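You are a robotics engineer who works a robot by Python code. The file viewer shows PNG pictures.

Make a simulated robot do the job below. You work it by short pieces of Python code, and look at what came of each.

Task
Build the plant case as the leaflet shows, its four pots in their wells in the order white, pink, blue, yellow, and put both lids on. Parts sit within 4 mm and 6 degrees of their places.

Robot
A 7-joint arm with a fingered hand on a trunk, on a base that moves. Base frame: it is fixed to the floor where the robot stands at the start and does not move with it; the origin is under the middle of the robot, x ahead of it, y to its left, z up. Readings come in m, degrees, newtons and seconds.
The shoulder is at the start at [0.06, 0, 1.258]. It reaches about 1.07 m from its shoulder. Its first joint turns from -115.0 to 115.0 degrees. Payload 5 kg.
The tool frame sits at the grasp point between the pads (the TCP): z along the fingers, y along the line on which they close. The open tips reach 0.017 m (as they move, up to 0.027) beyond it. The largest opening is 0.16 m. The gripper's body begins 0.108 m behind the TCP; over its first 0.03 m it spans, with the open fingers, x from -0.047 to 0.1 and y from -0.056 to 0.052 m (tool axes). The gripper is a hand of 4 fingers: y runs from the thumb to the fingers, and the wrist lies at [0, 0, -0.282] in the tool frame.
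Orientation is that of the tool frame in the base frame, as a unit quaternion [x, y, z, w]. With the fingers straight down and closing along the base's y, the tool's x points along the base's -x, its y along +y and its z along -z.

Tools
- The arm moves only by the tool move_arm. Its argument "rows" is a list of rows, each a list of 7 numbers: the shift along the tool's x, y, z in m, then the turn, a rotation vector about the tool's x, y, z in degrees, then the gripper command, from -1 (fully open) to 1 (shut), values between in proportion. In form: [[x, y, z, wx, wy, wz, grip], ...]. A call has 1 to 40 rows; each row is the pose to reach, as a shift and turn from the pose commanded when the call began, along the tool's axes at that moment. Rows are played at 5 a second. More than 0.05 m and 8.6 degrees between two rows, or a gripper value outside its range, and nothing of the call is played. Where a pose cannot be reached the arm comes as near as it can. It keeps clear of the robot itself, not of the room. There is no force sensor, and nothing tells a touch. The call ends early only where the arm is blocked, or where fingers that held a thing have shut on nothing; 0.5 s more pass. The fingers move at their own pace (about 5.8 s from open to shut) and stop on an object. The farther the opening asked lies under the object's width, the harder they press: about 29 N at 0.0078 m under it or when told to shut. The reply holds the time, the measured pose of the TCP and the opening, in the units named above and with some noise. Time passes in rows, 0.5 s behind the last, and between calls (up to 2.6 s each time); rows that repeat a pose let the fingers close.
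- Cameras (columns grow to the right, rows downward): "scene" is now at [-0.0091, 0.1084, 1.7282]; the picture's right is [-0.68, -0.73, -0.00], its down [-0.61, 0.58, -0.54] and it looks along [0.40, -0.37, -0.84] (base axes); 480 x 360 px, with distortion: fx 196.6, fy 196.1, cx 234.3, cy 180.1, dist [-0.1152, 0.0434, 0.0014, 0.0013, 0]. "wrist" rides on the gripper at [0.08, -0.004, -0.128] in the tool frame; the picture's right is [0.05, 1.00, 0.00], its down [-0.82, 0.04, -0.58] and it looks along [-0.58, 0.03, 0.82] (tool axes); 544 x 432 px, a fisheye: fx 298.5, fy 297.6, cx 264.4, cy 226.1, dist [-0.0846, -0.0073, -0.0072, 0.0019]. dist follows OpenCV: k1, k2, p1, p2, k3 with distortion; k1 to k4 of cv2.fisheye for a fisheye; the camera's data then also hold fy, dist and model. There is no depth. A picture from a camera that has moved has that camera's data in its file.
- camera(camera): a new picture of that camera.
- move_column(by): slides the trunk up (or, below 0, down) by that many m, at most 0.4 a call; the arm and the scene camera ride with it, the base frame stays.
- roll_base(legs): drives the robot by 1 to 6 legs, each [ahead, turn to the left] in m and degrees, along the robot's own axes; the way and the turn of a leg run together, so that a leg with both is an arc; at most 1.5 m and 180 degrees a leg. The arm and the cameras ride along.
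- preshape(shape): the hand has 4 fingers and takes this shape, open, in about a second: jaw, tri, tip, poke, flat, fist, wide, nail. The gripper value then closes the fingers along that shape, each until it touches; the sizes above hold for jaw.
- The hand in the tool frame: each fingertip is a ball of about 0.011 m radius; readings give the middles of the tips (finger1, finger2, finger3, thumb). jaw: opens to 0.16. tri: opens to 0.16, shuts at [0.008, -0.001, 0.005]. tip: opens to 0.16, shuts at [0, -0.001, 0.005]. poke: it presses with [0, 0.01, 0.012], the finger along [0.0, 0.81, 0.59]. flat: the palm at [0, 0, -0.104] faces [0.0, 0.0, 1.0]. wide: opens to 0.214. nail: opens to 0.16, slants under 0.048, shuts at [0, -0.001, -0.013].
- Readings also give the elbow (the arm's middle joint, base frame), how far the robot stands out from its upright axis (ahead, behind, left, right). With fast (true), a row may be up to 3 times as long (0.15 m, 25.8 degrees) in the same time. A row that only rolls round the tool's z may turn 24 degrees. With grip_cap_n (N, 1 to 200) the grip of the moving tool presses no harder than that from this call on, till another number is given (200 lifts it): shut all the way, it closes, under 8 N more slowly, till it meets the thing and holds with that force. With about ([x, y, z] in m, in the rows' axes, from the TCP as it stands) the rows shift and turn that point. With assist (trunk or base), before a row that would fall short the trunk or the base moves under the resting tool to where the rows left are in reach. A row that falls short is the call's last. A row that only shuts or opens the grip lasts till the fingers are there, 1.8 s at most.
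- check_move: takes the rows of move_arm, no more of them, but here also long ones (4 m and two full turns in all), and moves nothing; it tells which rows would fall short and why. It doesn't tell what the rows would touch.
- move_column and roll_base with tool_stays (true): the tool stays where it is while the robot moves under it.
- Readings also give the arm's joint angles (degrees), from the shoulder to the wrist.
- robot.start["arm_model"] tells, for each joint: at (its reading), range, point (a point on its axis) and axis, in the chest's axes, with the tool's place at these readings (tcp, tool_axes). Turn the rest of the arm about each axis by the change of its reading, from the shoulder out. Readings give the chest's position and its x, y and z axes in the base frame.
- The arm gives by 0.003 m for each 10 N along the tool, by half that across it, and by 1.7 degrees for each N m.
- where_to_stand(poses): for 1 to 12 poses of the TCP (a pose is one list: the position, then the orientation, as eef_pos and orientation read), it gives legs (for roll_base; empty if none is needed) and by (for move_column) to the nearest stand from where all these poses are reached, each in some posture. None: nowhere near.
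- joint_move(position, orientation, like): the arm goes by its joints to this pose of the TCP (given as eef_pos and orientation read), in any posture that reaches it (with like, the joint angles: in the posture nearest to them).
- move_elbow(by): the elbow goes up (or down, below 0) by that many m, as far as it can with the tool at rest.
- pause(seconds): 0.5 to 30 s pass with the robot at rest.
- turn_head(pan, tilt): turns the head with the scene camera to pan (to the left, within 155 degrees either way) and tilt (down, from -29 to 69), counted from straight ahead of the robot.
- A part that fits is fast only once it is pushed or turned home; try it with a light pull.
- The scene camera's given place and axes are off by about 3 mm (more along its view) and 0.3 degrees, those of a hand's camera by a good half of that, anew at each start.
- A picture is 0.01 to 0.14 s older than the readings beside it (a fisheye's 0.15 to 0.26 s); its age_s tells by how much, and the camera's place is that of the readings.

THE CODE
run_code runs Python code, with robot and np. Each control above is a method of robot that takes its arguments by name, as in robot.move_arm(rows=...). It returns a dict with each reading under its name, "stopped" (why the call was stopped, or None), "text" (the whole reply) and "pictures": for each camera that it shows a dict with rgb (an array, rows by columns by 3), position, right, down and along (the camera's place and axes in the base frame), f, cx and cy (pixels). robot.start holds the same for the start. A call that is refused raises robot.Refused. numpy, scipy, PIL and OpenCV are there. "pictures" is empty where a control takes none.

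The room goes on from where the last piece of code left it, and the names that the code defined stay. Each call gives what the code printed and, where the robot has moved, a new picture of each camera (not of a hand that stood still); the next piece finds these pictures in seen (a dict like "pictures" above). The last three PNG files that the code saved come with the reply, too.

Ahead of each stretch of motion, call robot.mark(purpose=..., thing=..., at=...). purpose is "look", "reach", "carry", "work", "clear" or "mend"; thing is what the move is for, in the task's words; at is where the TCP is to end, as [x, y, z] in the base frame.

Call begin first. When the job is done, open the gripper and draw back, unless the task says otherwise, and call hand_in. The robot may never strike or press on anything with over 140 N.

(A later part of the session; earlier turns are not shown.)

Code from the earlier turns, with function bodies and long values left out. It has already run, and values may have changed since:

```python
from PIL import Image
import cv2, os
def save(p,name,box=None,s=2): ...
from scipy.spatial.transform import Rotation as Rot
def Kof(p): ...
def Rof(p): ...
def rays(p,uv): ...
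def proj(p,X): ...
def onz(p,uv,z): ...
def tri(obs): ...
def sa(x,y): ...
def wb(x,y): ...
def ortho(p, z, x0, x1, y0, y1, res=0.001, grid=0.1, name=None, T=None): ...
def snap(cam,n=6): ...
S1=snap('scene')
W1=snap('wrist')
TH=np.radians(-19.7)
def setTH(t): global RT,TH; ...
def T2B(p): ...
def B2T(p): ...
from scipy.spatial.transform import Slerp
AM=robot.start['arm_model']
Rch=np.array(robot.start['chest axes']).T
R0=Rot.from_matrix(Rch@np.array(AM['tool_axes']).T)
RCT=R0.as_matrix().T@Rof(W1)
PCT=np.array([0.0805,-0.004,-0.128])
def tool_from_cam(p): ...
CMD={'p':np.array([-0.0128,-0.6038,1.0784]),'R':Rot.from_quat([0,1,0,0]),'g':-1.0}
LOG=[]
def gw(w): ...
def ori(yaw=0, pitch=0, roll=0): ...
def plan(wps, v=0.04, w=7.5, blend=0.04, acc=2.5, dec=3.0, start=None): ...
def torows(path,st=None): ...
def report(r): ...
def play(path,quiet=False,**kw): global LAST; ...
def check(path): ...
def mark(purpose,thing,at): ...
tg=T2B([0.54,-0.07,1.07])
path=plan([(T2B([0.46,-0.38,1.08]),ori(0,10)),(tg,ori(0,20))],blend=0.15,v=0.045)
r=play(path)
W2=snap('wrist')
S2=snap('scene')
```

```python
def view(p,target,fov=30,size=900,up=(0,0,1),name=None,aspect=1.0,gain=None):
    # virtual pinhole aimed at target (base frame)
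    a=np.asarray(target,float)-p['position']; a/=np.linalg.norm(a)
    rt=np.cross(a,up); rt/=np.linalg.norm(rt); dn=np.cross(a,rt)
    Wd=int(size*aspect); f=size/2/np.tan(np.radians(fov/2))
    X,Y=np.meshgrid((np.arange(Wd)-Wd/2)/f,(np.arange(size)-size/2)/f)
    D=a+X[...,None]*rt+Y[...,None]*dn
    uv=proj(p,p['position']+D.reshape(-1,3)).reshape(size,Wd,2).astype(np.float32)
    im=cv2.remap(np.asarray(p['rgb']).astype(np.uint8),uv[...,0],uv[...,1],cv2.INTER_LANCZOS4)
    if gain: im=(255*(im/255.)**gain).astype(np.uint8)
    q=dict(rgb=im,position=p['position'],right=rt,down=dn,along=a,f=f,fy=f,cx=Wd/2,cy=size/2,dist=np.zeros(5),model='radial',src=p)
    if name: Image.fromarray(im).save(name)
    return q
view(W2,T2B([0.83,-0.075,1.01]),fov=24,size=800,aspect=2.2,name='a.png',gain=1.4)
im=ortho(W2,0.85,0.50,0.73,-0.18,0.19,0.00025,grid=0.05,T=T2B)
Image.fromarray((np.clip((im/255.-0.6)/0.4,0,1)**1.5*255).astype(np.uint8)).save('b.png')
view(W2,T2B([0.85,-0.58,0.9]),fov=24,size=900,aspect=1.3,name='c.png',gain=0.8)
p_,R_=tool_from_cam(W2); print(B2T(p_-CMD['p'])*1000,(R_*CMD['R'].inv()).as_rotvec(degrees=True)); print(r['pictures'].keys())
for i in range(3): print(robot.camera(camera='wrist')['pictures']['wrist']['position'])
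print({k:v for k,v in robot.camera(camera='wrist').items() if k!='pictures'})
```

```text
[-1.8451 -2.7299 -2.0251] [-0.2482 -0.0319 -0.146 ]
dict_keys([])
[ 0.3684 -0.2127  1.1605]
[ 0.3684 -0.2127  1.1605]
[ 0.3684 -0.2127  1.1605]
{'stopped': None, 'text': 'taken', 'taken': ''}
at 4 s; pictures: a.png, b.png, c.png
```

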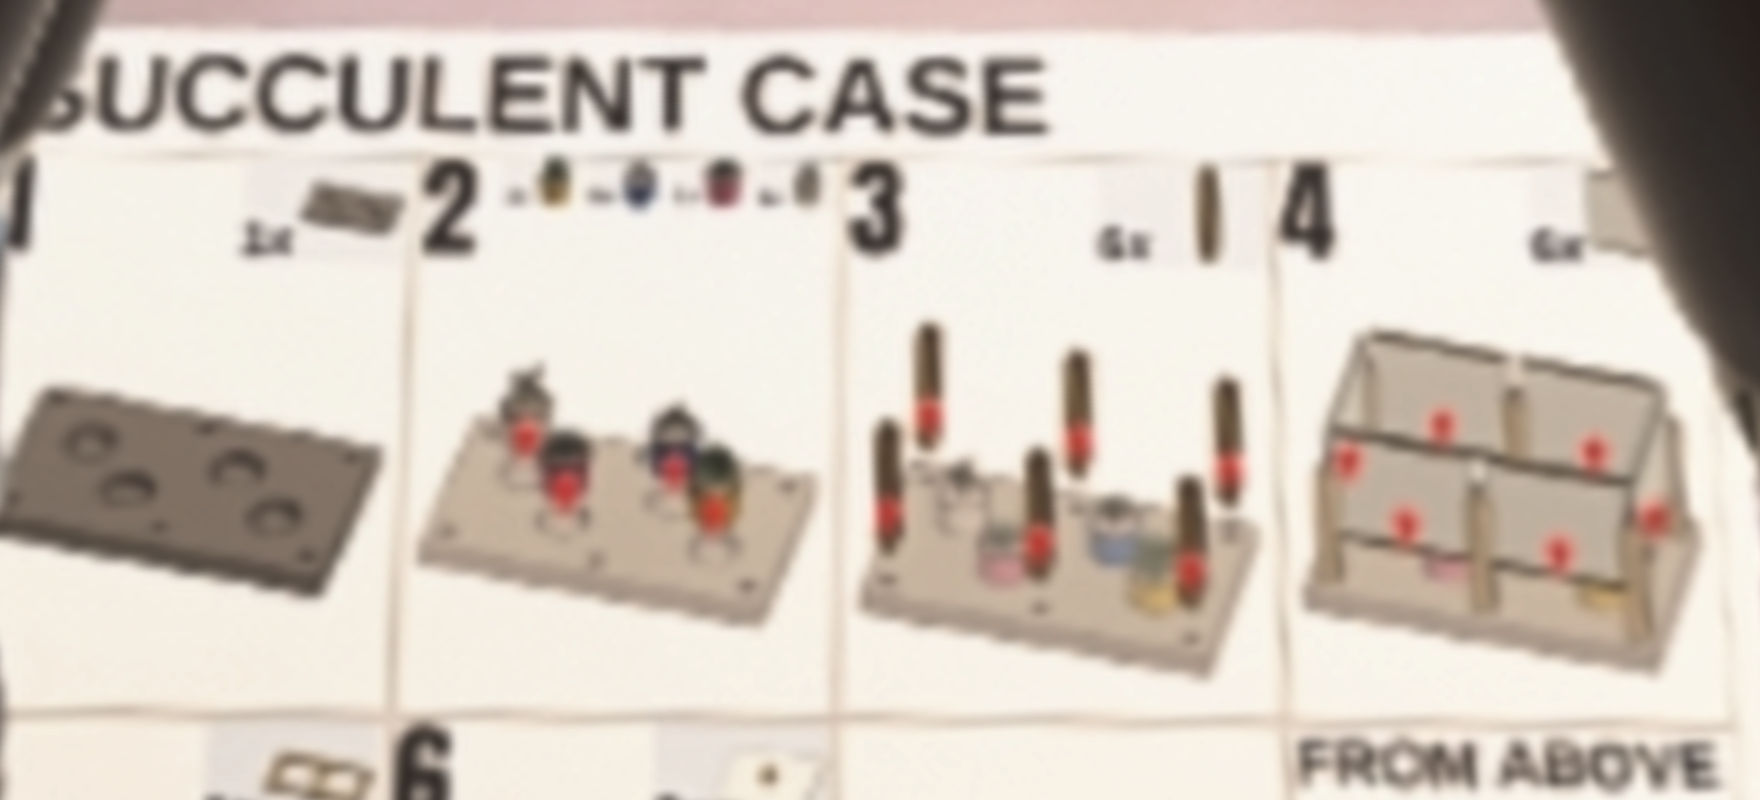

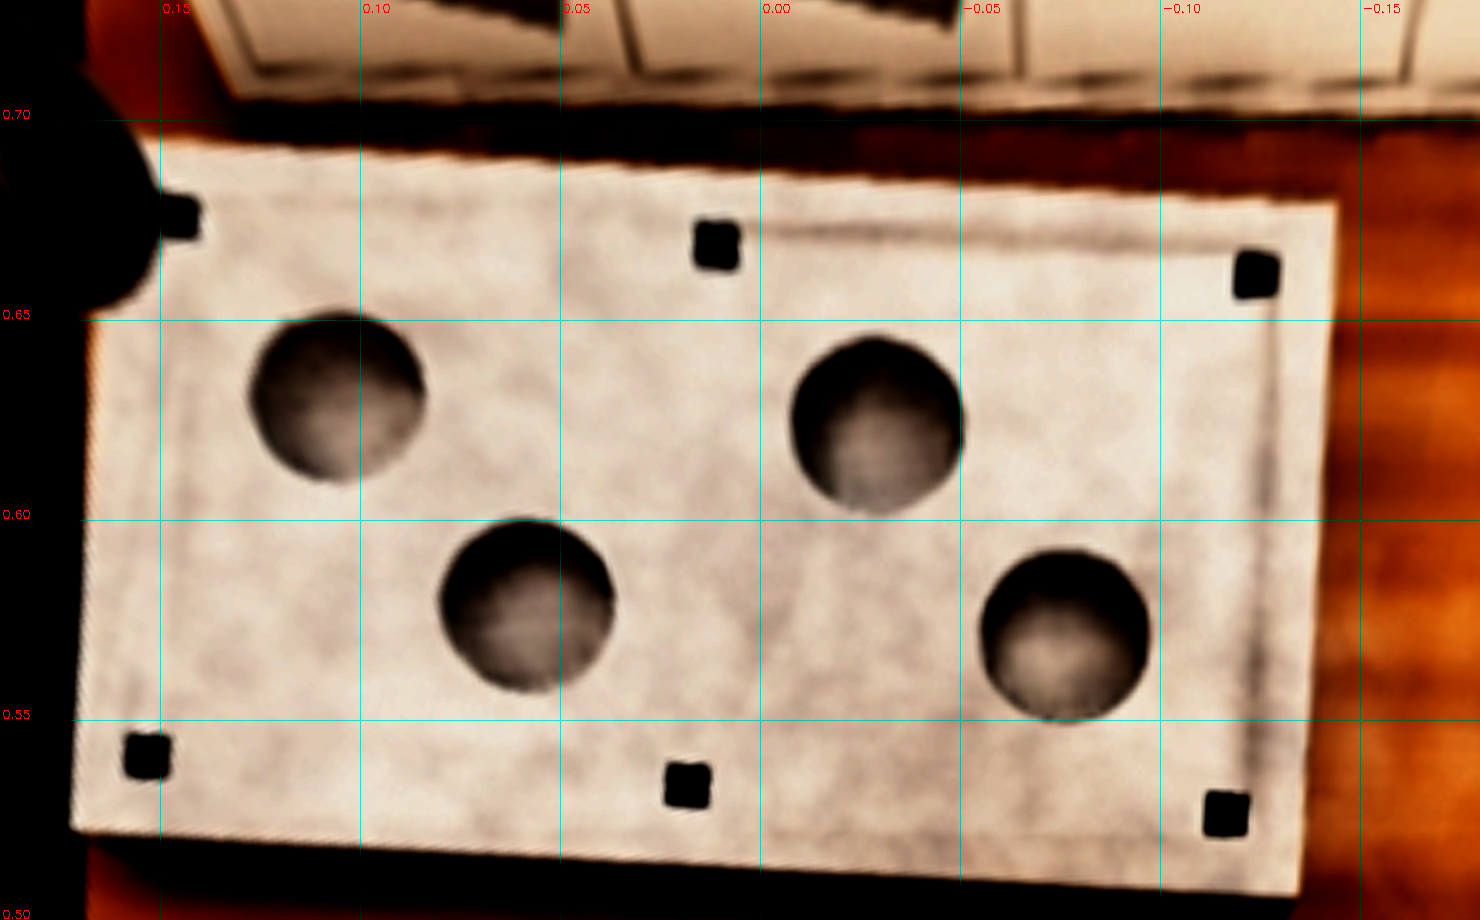

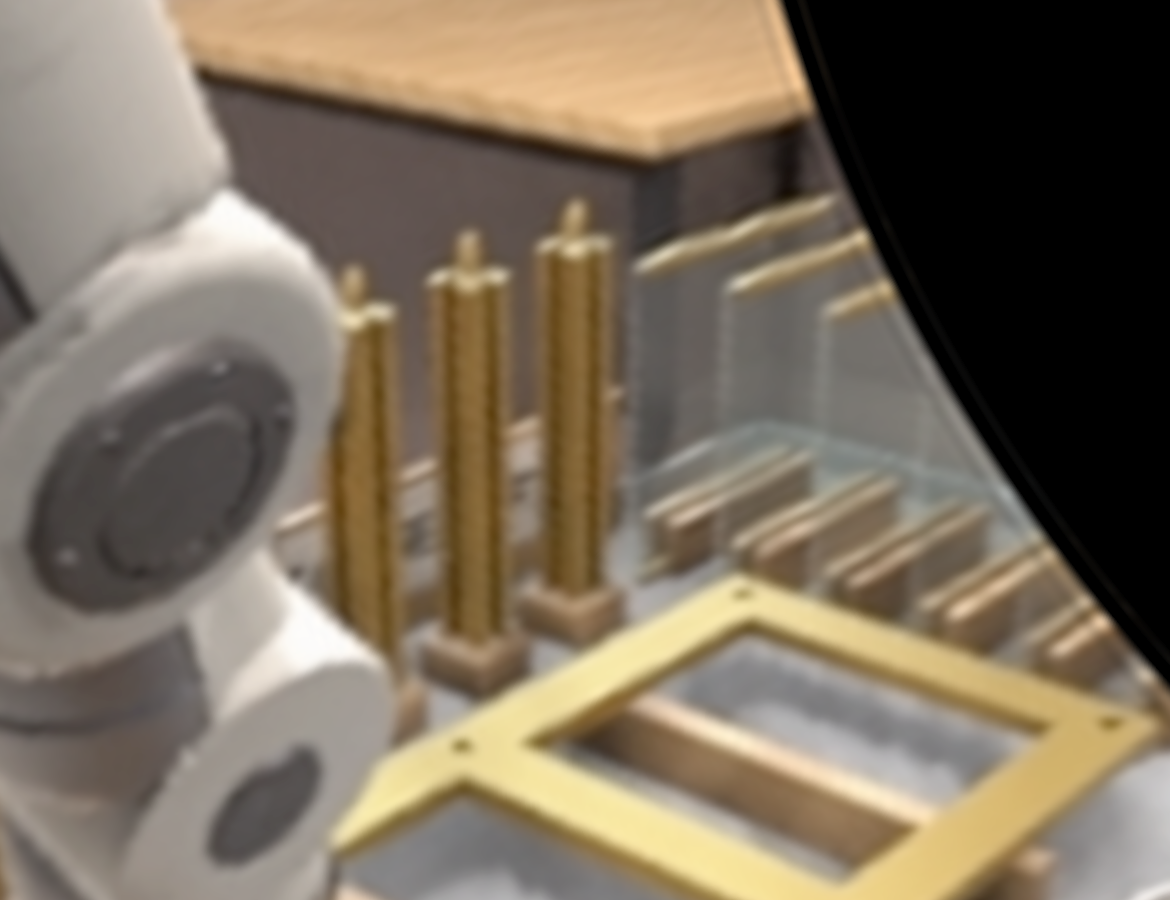

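```python
V=view(W2,T2B([0.85,-0.58,0.9]),fov=24,size=900,aspect=1.3)
def sp(p,u,v,z): return proj(p,T2B([u,v,z]))[0]
for nm,a,b in [('post6',(575,245),(0.893,-0.612,0.96)),('post5',(470,278),(0.891,-0.557,0.96)),('pane far L',(640,268),(0.877,-0.64,0.96)),('frame hole',(1110,722),(0.688,-0.62,0.84))]:
    X,e=tri([(V,a),(S2,sp(S2,*b))]); print(nm,B2T(X),e)
def blob(p,uv,rad=5,dark=True,thr=0.5):
    g=np.asarray(p['rgb'],float).mean(2); 
    if not dark: g=-g
    for it in range(3):
        x,y=int(round(uv[0])),int(round(uv[1])); w=g[y-rad:y+rad+1,x-rad:x+rad+1]
        bg=np.median(np.r_[w[0],w[-1],w[:,0],w[:,-1]]); a=np.clip((bg-w)/(bg-w.min())-0.2,0,0.6)
        yy,xx=np.mgrid[y-rad:y+rad+1,x-rad:x+rad+1]; uv=((a*xx).sum()/a.sum(),(a*yy).sum()/a.sum())
    return np.array(uv)
H0=np.array([[0.669,0.0108],[0.6613,-0.124],[0.541,0.153],[0.5335,0.018],[0.5265,-0.1165]])
for h in H0:
    a=blob(W2,sp(W2,*h,0.85),8); b=blob(S1,sp(S1,h[0]+0.01,h[1]-0.008,0.85),2)
    X,e=tri([(W2,a),(S1,b)]); print(B2T(X),e,B2T(onz(S1,b,0.85)),B2T(onz(W2,a,0.85)))
def pose7(u,v,z,R): return [float(a) for a in np.r_[T2B([u,v,z]),R.as_quat()]]
ps=[pose7(0.865,-0.69,0.95,ori(270)),pose7(0.865,-0.69,1.09,ori(270)),pose7(0.865,-0.59,0.97,ori(270)),pose7(0.676,0.146,0.97,ori(270)),pose7(0.61,0.15,1.11,ori(180))]
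print(robot.where_to_stand(poses=ps)['text'])
print(robot.where_to_stand(poses=ps[2:])['text'])
```

```text
post6 [ 0.8872 -0.6122  0.9599] [0.0045, 0.0045]
post5 [ 0.8848 -0.5569  0.9607] [0.0041, 0.0041]
pane far L [ 0.8963 -0.6599  0.9391] [0.0042, 0.0042]
frame hole [ 0.6674 -0.6036  0.8567] [0.0053, 0.0053]
[0.6587 0.006  0.8723] [0.0063, 0.0063] [[0.6854 0.0035 0.85  ]] [[0.6687 0.0108 0.85  ]]
[ 0.5941 -0.109   0.942 ] [0.0039, 0.0039] [[ 0.6744 -0.1328  0.85  ]] [[ 0.6612 -0.1238  0.85  ]]
[0.5366 0.1424 0.8669] [0.0023, 0.0023] [[0.5507 0.1441 0.85  ]] [[0.541  0.1532 0.85  ]]
[0.526  0.0117 0.8755] [0.002, 0.002] [[0.5451 0.0101 0.85  ]] [[0.5337 0.0181 0.85  ]]
[ 0.5112 -0.1132  0.8915] [0.0023, 0.0023] [[ 0.5379 -0.126   0.85  ]] [[ 0.5265 -0.1164  0.85  ]]
legs: [[0.0, -28.1], [1.275, 0.0], [0.0, 118.1]]
by: 0.0
legs: [[0.0, -28.1], [1.275, 0.0], [0.0, 118.1]]
by: 0.0
at 4 s; pictures: scene, wrist
```

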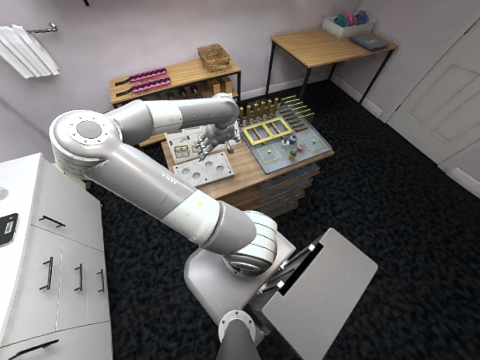

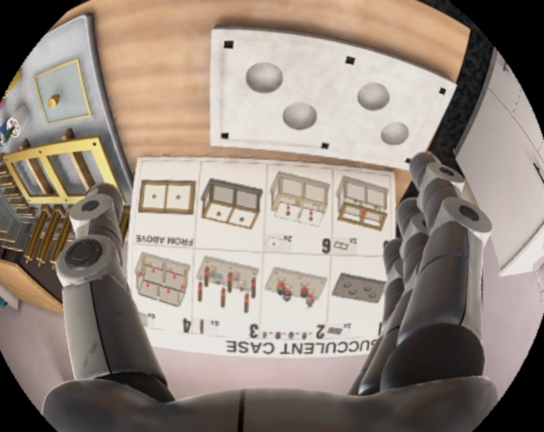

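```python
def w3(x,y): return (544-1-((x+.5)/3-.5),432-1-((y+.5)/3-.5))
print('table edge',B2T(onz(W2,[w3(222,1205),w3(420,1296),w3(1400,1290)],0.83)))
mark('reach','white pot',T2B([0.635,-0.47,1.07]))
r=robot.roll_base(legs=[[0,-106.5],[0.326,0],[0.119,86.5]]); print(r['text'])
print(B2T(list(r['robot x, y, heading'][:2])+[0]))
mark('look','plant case parts',r['eef_pos'])
r2=robot.turn_head(pan=0,tilt=55); print(r2['text'])
W3=snap('wrist'); S3=snap('scene')
def rot3(p,name='a.png'): Image.fromarray(p['rgb']).rotate(180).resize((544*3,432*3),Image.LANCZOS).save(name)
rot3(W3); save(S3,'b.png',(80,60,400,260),4)
print(tool_from_cam(W3)[0],tool_from_cam(W3)[1].as_quat())
```

```text
table edge [[ 0.4241  0.1848  0.83  ]
 [ 0.4294  0.0757  0.83  ]
 [ 0.4124 -0.3222  0.83  ]]
t: 14.1
eef_pos: [0.3655, -0.7894, 1.0671]
orientation: [0.315, 0.933, -0.057, 0.164]
finger_gap: 0.1599
shape: jaw
fingertips: [[0.0298, 0.0901, 0.0067], [0.0005, 0.0898, 0.0058], [-0.0304, 0.0897, 0.0063], [0.0005, -0.0925, 0.0039]]
joint angles: [-34.3, 54.4, -85.3, 129.7, 66.1, 69.3, 172.5]
elbow: [0.3513, -0.3692, 1.4835]
trunk travel left (down, up): [-0.868, 0.122]
robot x, y, heading: [-0.019, -0.4073, -17.6]
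stands out: [0.559, 0.302, 0.345, 0.357]
chest position: [-0.0194, -0.4041, 1.2581]
chest axes: [[0.9528, -0.3035, -0.0002], [0.3035, 0.9528, -0.0002], [0.0003, 0.0001, 1.0]]
head pan, tilt: [-43.2, 57.1]
[ 0.1194 -0.3899  0.    ]
t: 15.6
eef_pos: [0.3654, -0.7895, 1.0672]
orientation: [0.315, 0.933, -0.056, 0.165]
finger_gap: 0.1599
shape: jaw
fingertips: [[0.0298, 0.0901, 0.0067], [0.0005, 0.0898, 0.0058], [-0.0304, 0.0897, 0.0063], [0.0005, -0.0925, 0.0039]]
joint angles: [-34.4, 54.4, -85.3, 129.7, 66.1, 69.3, 172.5]
elbow: [0.3513, -0.3692, 1.4835]
trunk travel left (down, up): [-0.868, 0.122]
robot x, y, heading: [-0.019, -0.4073, -17.6]
stands out: [0.559, 0.302, 0.345, 0.357]
chest position: [-0.0196, -0.4042, 1.2581]
chest axes: [[0.9528, -0.3035, -0.0001], [0.3035, 0.9528, -0.0001], [0.0001, 0.0, 1.0]]
head pan, tilt: [0.0, 54.9]
[ 0.3635 -0.7897  1.0661] [ 0.3171  0.9322 -0.0575  0.1648]
at 16 s; pictures: scene, wrist, a.png, b.png
```

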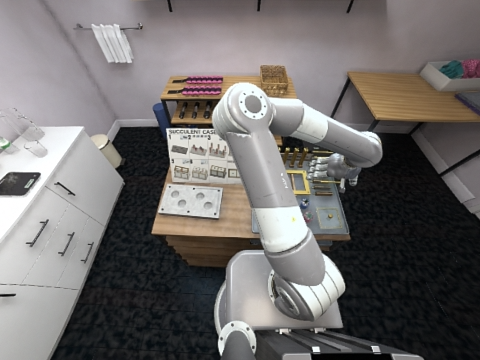

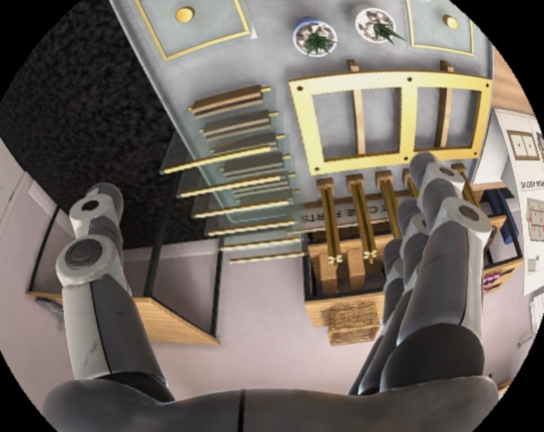

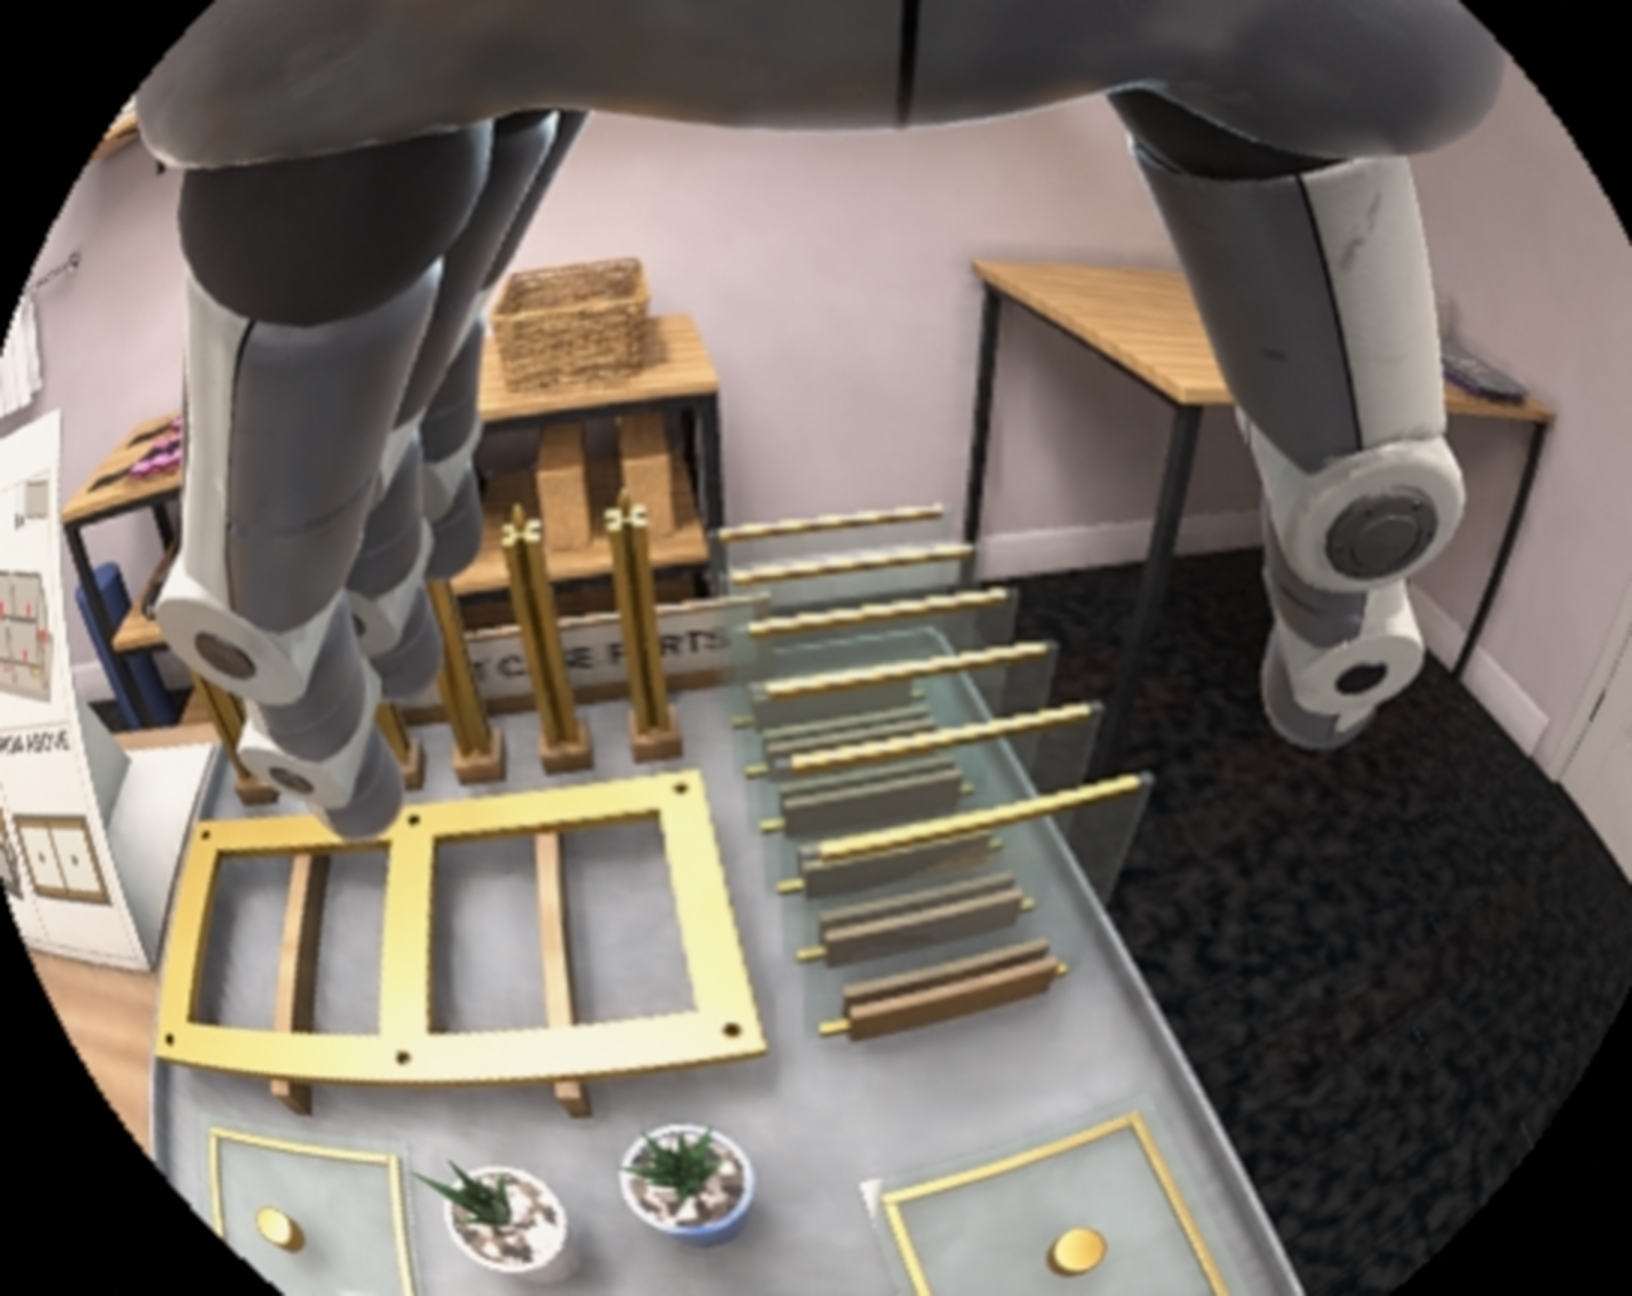

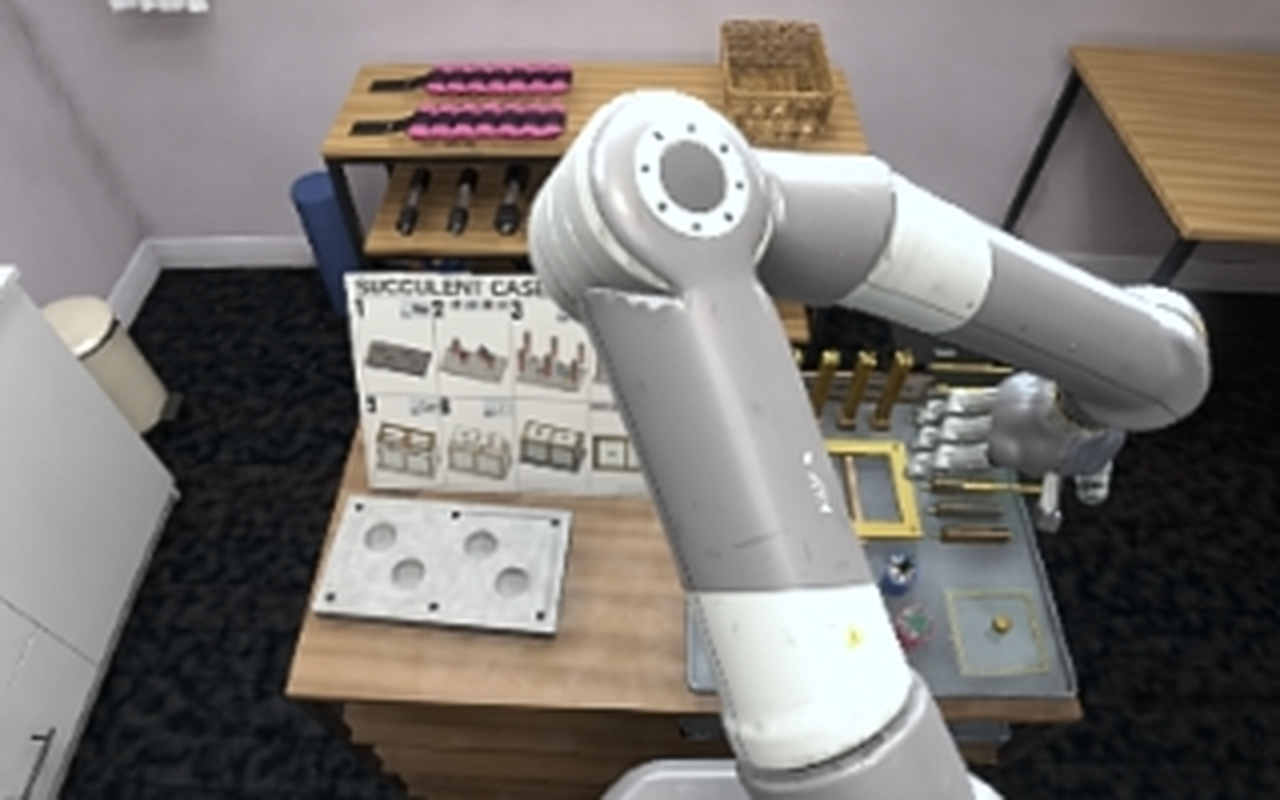

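```python
def FK(q,r):
    Rc=np.array(r['chest axes']).T; pc=np.array(r['chest position'])
    T=np.eye(4)
    for i in range(7):
        a=np.array(AM['axis'][i]); a=a/np.linalg.norm(a); pt=np.array(AM['point'][i]); R=Rot.from_rotvec(a*np.radians(q[i]-AM['at'][i])).as_matrix()
        M=np.eye(4); M[:3,:3]=R; M[:3,3]=pt-R@pt; T=T@M
    p=T[:3,:3]@np.array(AM['tcp'])+T[:3,3]; R=T[:3,:3]@np.array(AM['tool_axes']).T
    return pc+Rc@p, Rot.from_matrix(Rc@R)
for rr,W in ((robot.start,W1),(LOG[0],W2),(r2,W3)):
    a,Ra=FK(rr['joint angles'],rr); b,Rb=tool_from_cam(W); Re=Rot.from_quat(rr['orientation'])
    print('FK-eef',(a-rr['eef_pos'])*1000,(Ra*Re.inv()).as_rotvec(degrees=True),' cam-eef',(b-rr['eef_pos'])*1000,(Rb*Re.inv()).as_rotvec(degrees=True))
fh3={'FL':(170,1040),'FM':(403,1057),'FR':(732,1030),'BL':(206,834),'BM':(413,820),'BR':(681,788)}
fh2={'FL':(1348,862),'FM':(1511,839),'FR':(1613,816),'BM':(1434,694),'BR':(1545,693)}
FH3={k:blob(W3,w3(*v),3) for k,v in fh3.items()}; FH2={k:blob(W2,w3(*v),2) for k,v in fh2.items()}
for k in FH2:
    X,e=tri([(W2,FH2[k]),(W3,FH3[k])]); print(k,B2T(X),e,FH2[k]-w3(*fh2[k]),FH3[k]-w3(*fh3[k]))
for z in (0.86,0.87): print(z,{k:B2T(onz(W3,v,z))[0,:2] for k,v in FH3.items()})
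ortho(W3,0.835,0.45,1.0,-0.9,-0.28,0.0005,grid=0.05,name='a.png',T=T2B)
ortho(S3,0.85,0.38,1.0,-0.85,0.22,0.0008,grid=0.05,name='b.png',T=T2B)
view(W3,T2B([0.86,-0.6,0.92]),fov=24,size=1000,aspect=1.3,name='c.png',gain=0.8);
```

```text
FK-eef [-1.2106 -0.8384  1.5763] [-0.1903  0.1454 -0.0503]  cam-eef [-1.3132 -0.6048  0.9916] [-0.1203  0.1203  0.0057]
FK-eef [ 0.954  -0.3182 -0.1076] [-0.051   0.0925  0.1197]  cam-eef [-1.3599 -2.0825  0.1749] [-0.096   0.052  -0.0594]
FK-eef [ 0.2639  1.6085 -1.2945] [-0.083   0.064  -0.0664]  cam-eef [-1.8526 -0.1876 -1.1408] [-0.1145  0.0428 -0.282 ]
FL [ 0.6593 -0.3258  0.8567] [0.0011, 0.0011] [ 0.0204 -0.3306] [0.2468 0.2963]
FM [ 0.659  -0.4612  0.8568] [0.001, 0.001] [ 0.0321 -0.1559] [ 0.1848 -0.0966]
FR [ 0.6514 -0.5969  0.8651] [0.0013, 0.0013] [-3.1025 -0.5433] [0.1084 0.0955]
BM [ 0.7947 -0.4617  0.8565] [0.0011, 0.0011] [ 0.21  -0.316] [-0.1358  0.1283]
BR [ 0.7854 -0.5971  0.8675] [0.0028, 0.0028] [-3.0756  1.76  ] [ 0.2034 -0.0516]
0.86 {'FL': array([ 0.6563, -0.3294]), 'FM': array([ 0.656 , -0.4629]), 'FR': array([ 0.6556, -0.5969]), 'BL': array([ 0.7897, -0.3298]), 'BM': array([ 0.7897, -0.4636]), 'BR': array([ 0.7889, -0.5976])}
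0.87 {'FL': array([ 0.6508, -0.338 ]), 'FM': array([ 0.6506, -0.4671]), 'FR': array([ 0.6502, -0.5966]), 'BL': array([ 0.7798, -0.3385]), 'BM': array([ 0.7798, -0.4677]), 'BR': array([ 0.779 , -0.5972])}
at 16 s; pictures: a.png, b.png, c.png
```

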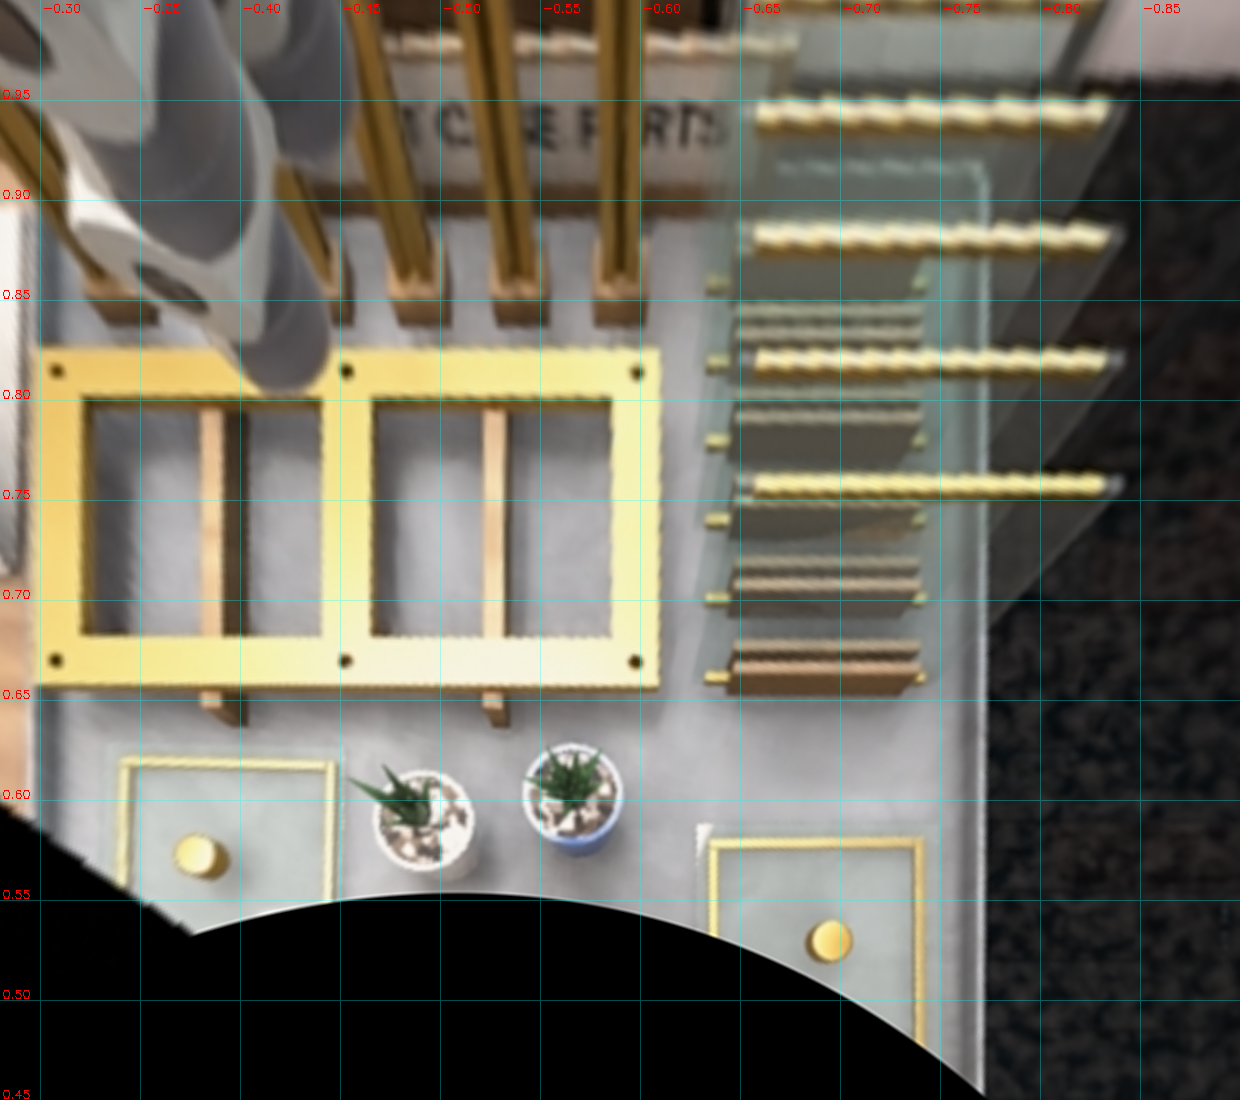

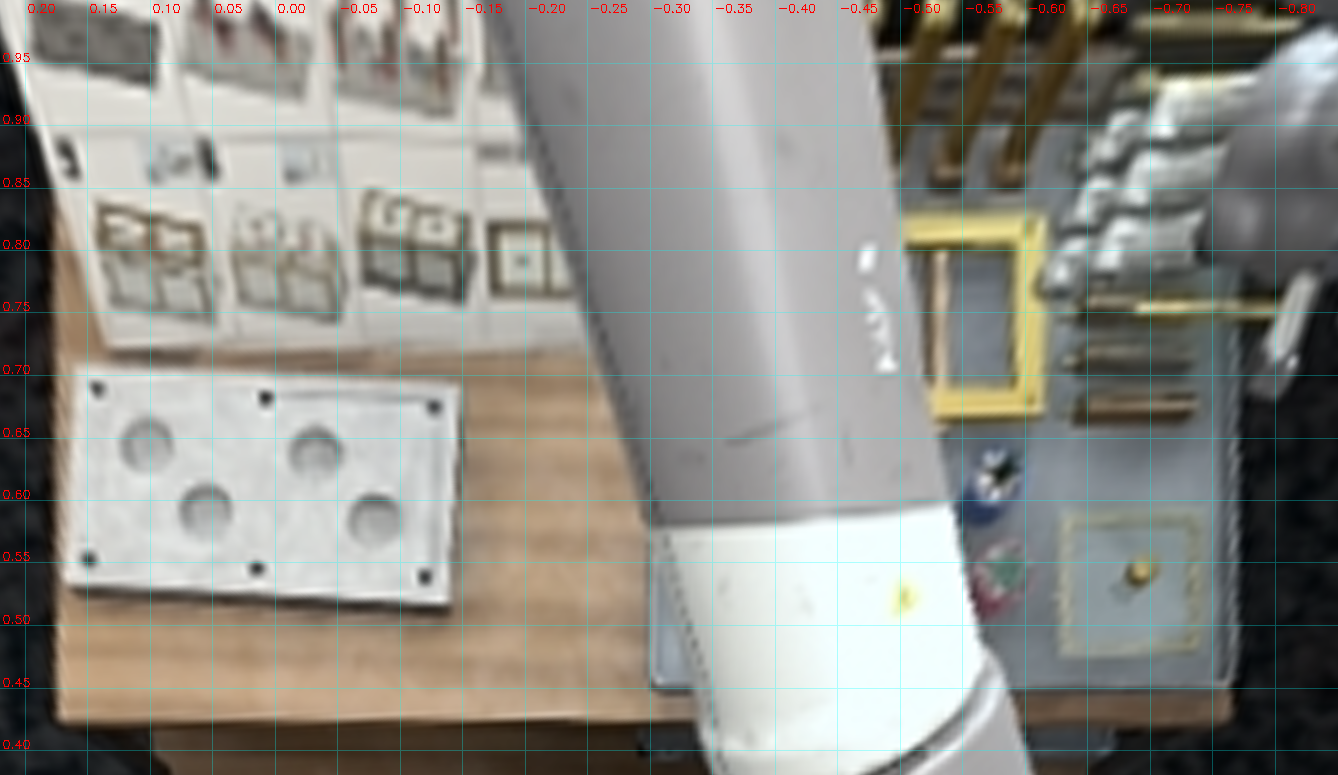

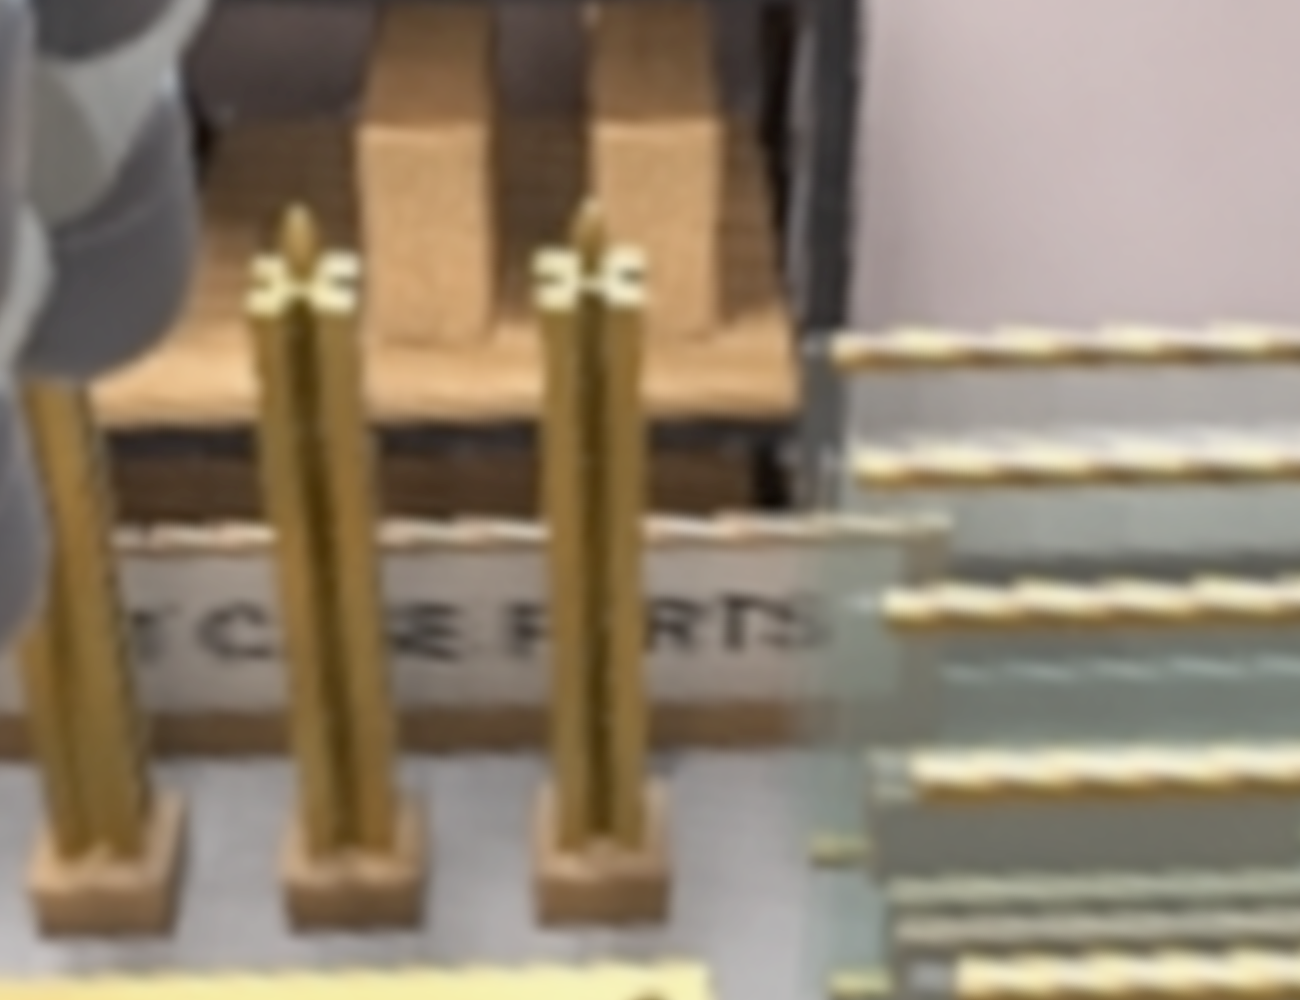

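```python
Va=view(W1,T2B([0.535,-0.53,0.86]),fov=19,size=1000,aspect=1.2,name='a.png')
Vb=view(W3,T2B([0.585,-0.535,0.86]),fov=22,size=800,aspect=1.6,name='b.png')
Vc=view(W2,T2B([0.56,-0.47,0.86]),fov=22,size=800,aspect=1.3,name='c.png')
print('lidL BL',[B2T(x) if i==0 else x for i,x in enumerate(tri([(W3,w3(214,1133)),(W2,w3(1361,938)),(W1,wb(718,838))]))])
print('lidL BR',[B2T(x) if i==0 else x for i,x in enumerate(tri([(W3,w3(395,1160)),(W2,w3(1491,925)),(W1,wb(613,812))]))])
print('knobL',[B2T(x) if i==0 else x for i,x in enumerate(tri([(W3,w3(274,1225)),(W2,w3(1475,986)),(W1,wb(693,815))]))])
print('knobR',[B2T(x) if i==0 else x for i,x in enumerate(tri([(W3,w3(1081,1249)),(W1,wb(335,675))]))])
```

```text
lidL BL [array([ 0.6241, -0.3369,  0.8297]), [0.0037, 0.005, 0.0017]]
lidL BR [array([ 0.6191, -0.4413,  0.8294]), [0.0023, 0.0007, 0.0025]]
knobL [array([ 0.5695, -0.3875,  0.8512]), [0.0008, 0.0012, 0.0012]]
knobR [array([ 0.5275, -0.6887,  0.8533]), [0.0015, 0.0015]]
at 16 s; pictures: a.png, b.png, c.png
```

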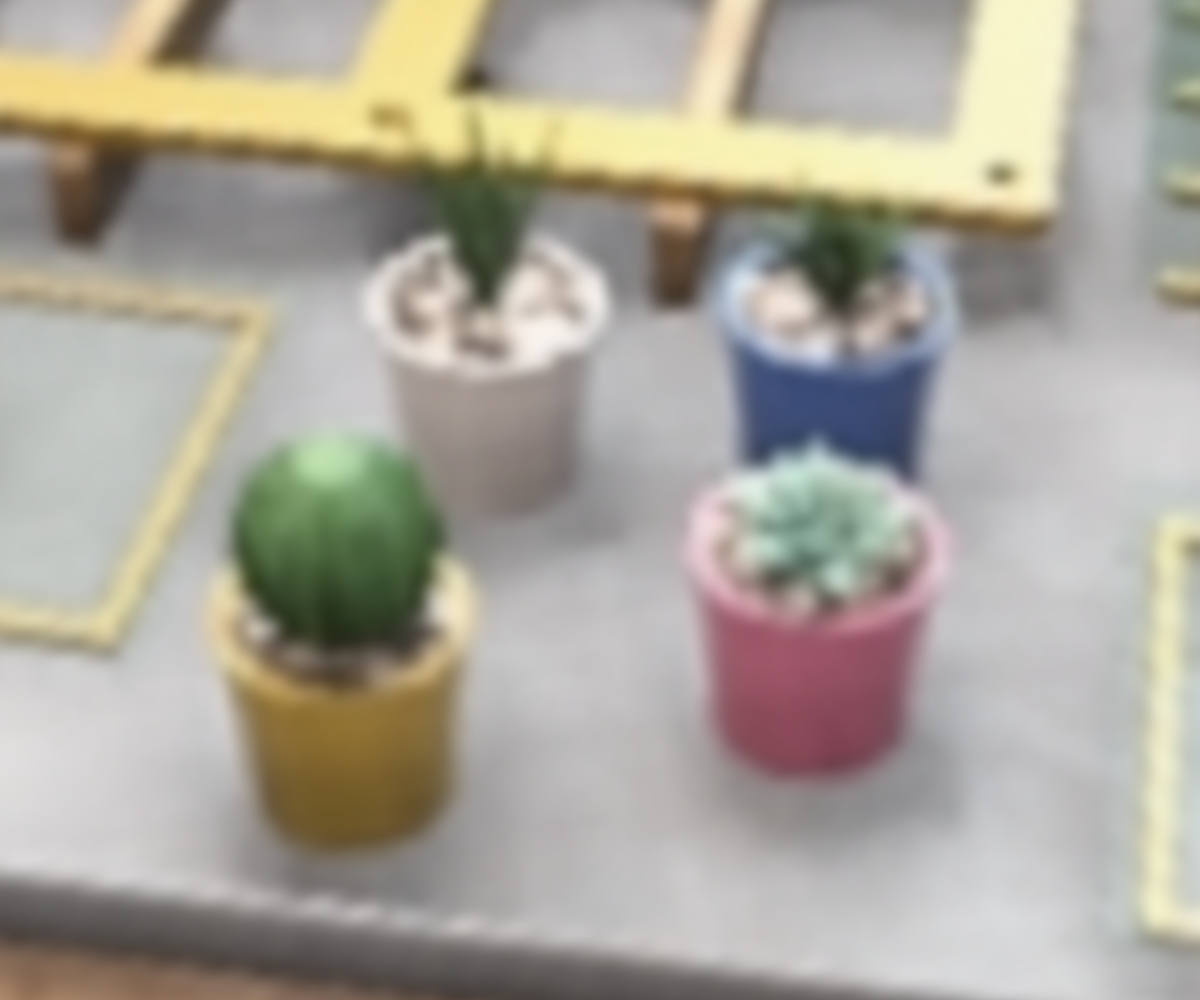

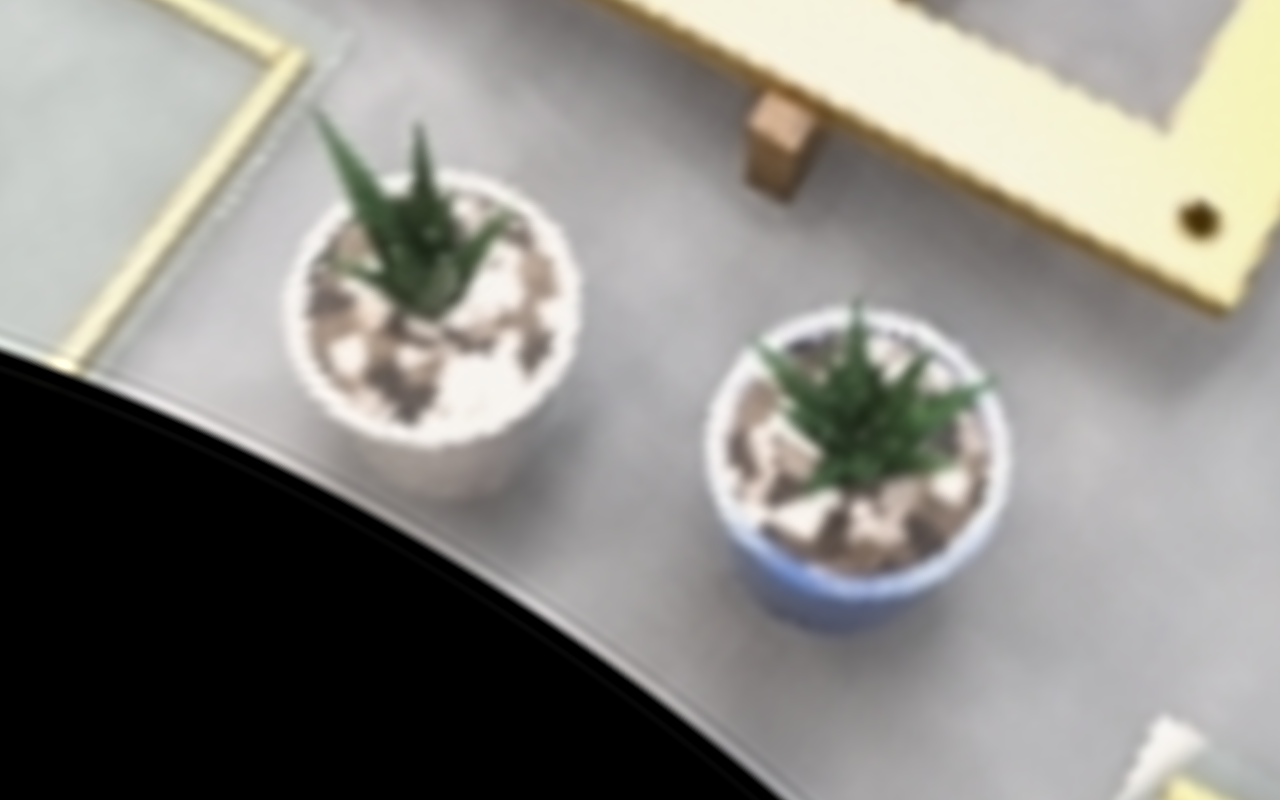

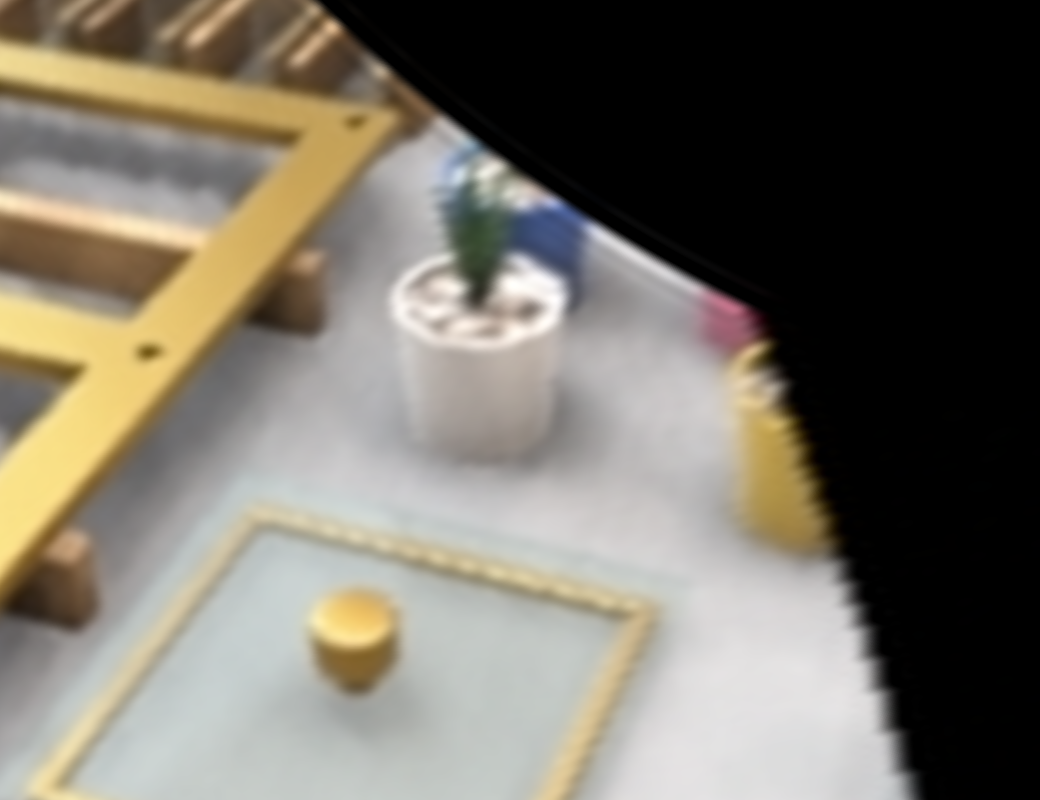

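```python
def triT(obs):
    X,e=tri(obs); return B2T(X),e
def oz(p,uv,z): return B2T(onz(p,uv,z))
Xw=triT([(Va,(487,303)),(Vb,(433,306)),(Vc,(479,300))]); print('white',Xw)
print('blue',triT([(Va,(836,302)),(Vb,(859,452))]))
zr=Xw[0][2]
print('pink',oz(Va,(818,545),zr),'yellow',oz(Va,(342,620),zr),'white by W1',oz(Va,(487,303),zr),'blue',oz(Va,(836,302),zr))
a=oz(Vb,[(285,306),(582,306)],zr); print('rim dia',np.linalg.norm(a[0]-a[1]))
def circ(V,im,c,r,col=(255,0,0)):
    t=np.linspace(0,2*np.pi,60); pts=T2B(np.array(c)+r*np.c_[np.cos(t),np.sin(t),0*t]); cv2.polylines(im,[(proj(V,pts)*16).round().astype(np.int32)],True,col,1,cv2.LINE_AA,4)
for V,n in ((Va,'a.png'),(Vc,'c.png')):
    im=V['rgb'].copy(); circ(V,im,Xw[0],0.0228); circ(V,im,list(Xw[0][:2])+[0.828],0.0195); circ(V,im,list(Xw[0][:2])+[0.91],0.005);Image.fromarray(im).save(n)
```

```text
white (array([ 0.5814, -0.5   ,  0.867 ]), [0.0011, 0.0016, 0.0007])
blue (array([ 0.5911, -0.5677,  0.8697]), [0.0011, 0.0011])
pink [[ 0.5209 -0.5716  0.867 ]] yellow [[ 0.4868 -0.4937  0.867 ]] white by W1 [[ 0.5827 -0.4991  0.867 ]] blue [[ 0.595  -0.5662  0.867 ]]
rim dia 0.04537825256941195
at 16 s; pictures: a.png, c.png
```

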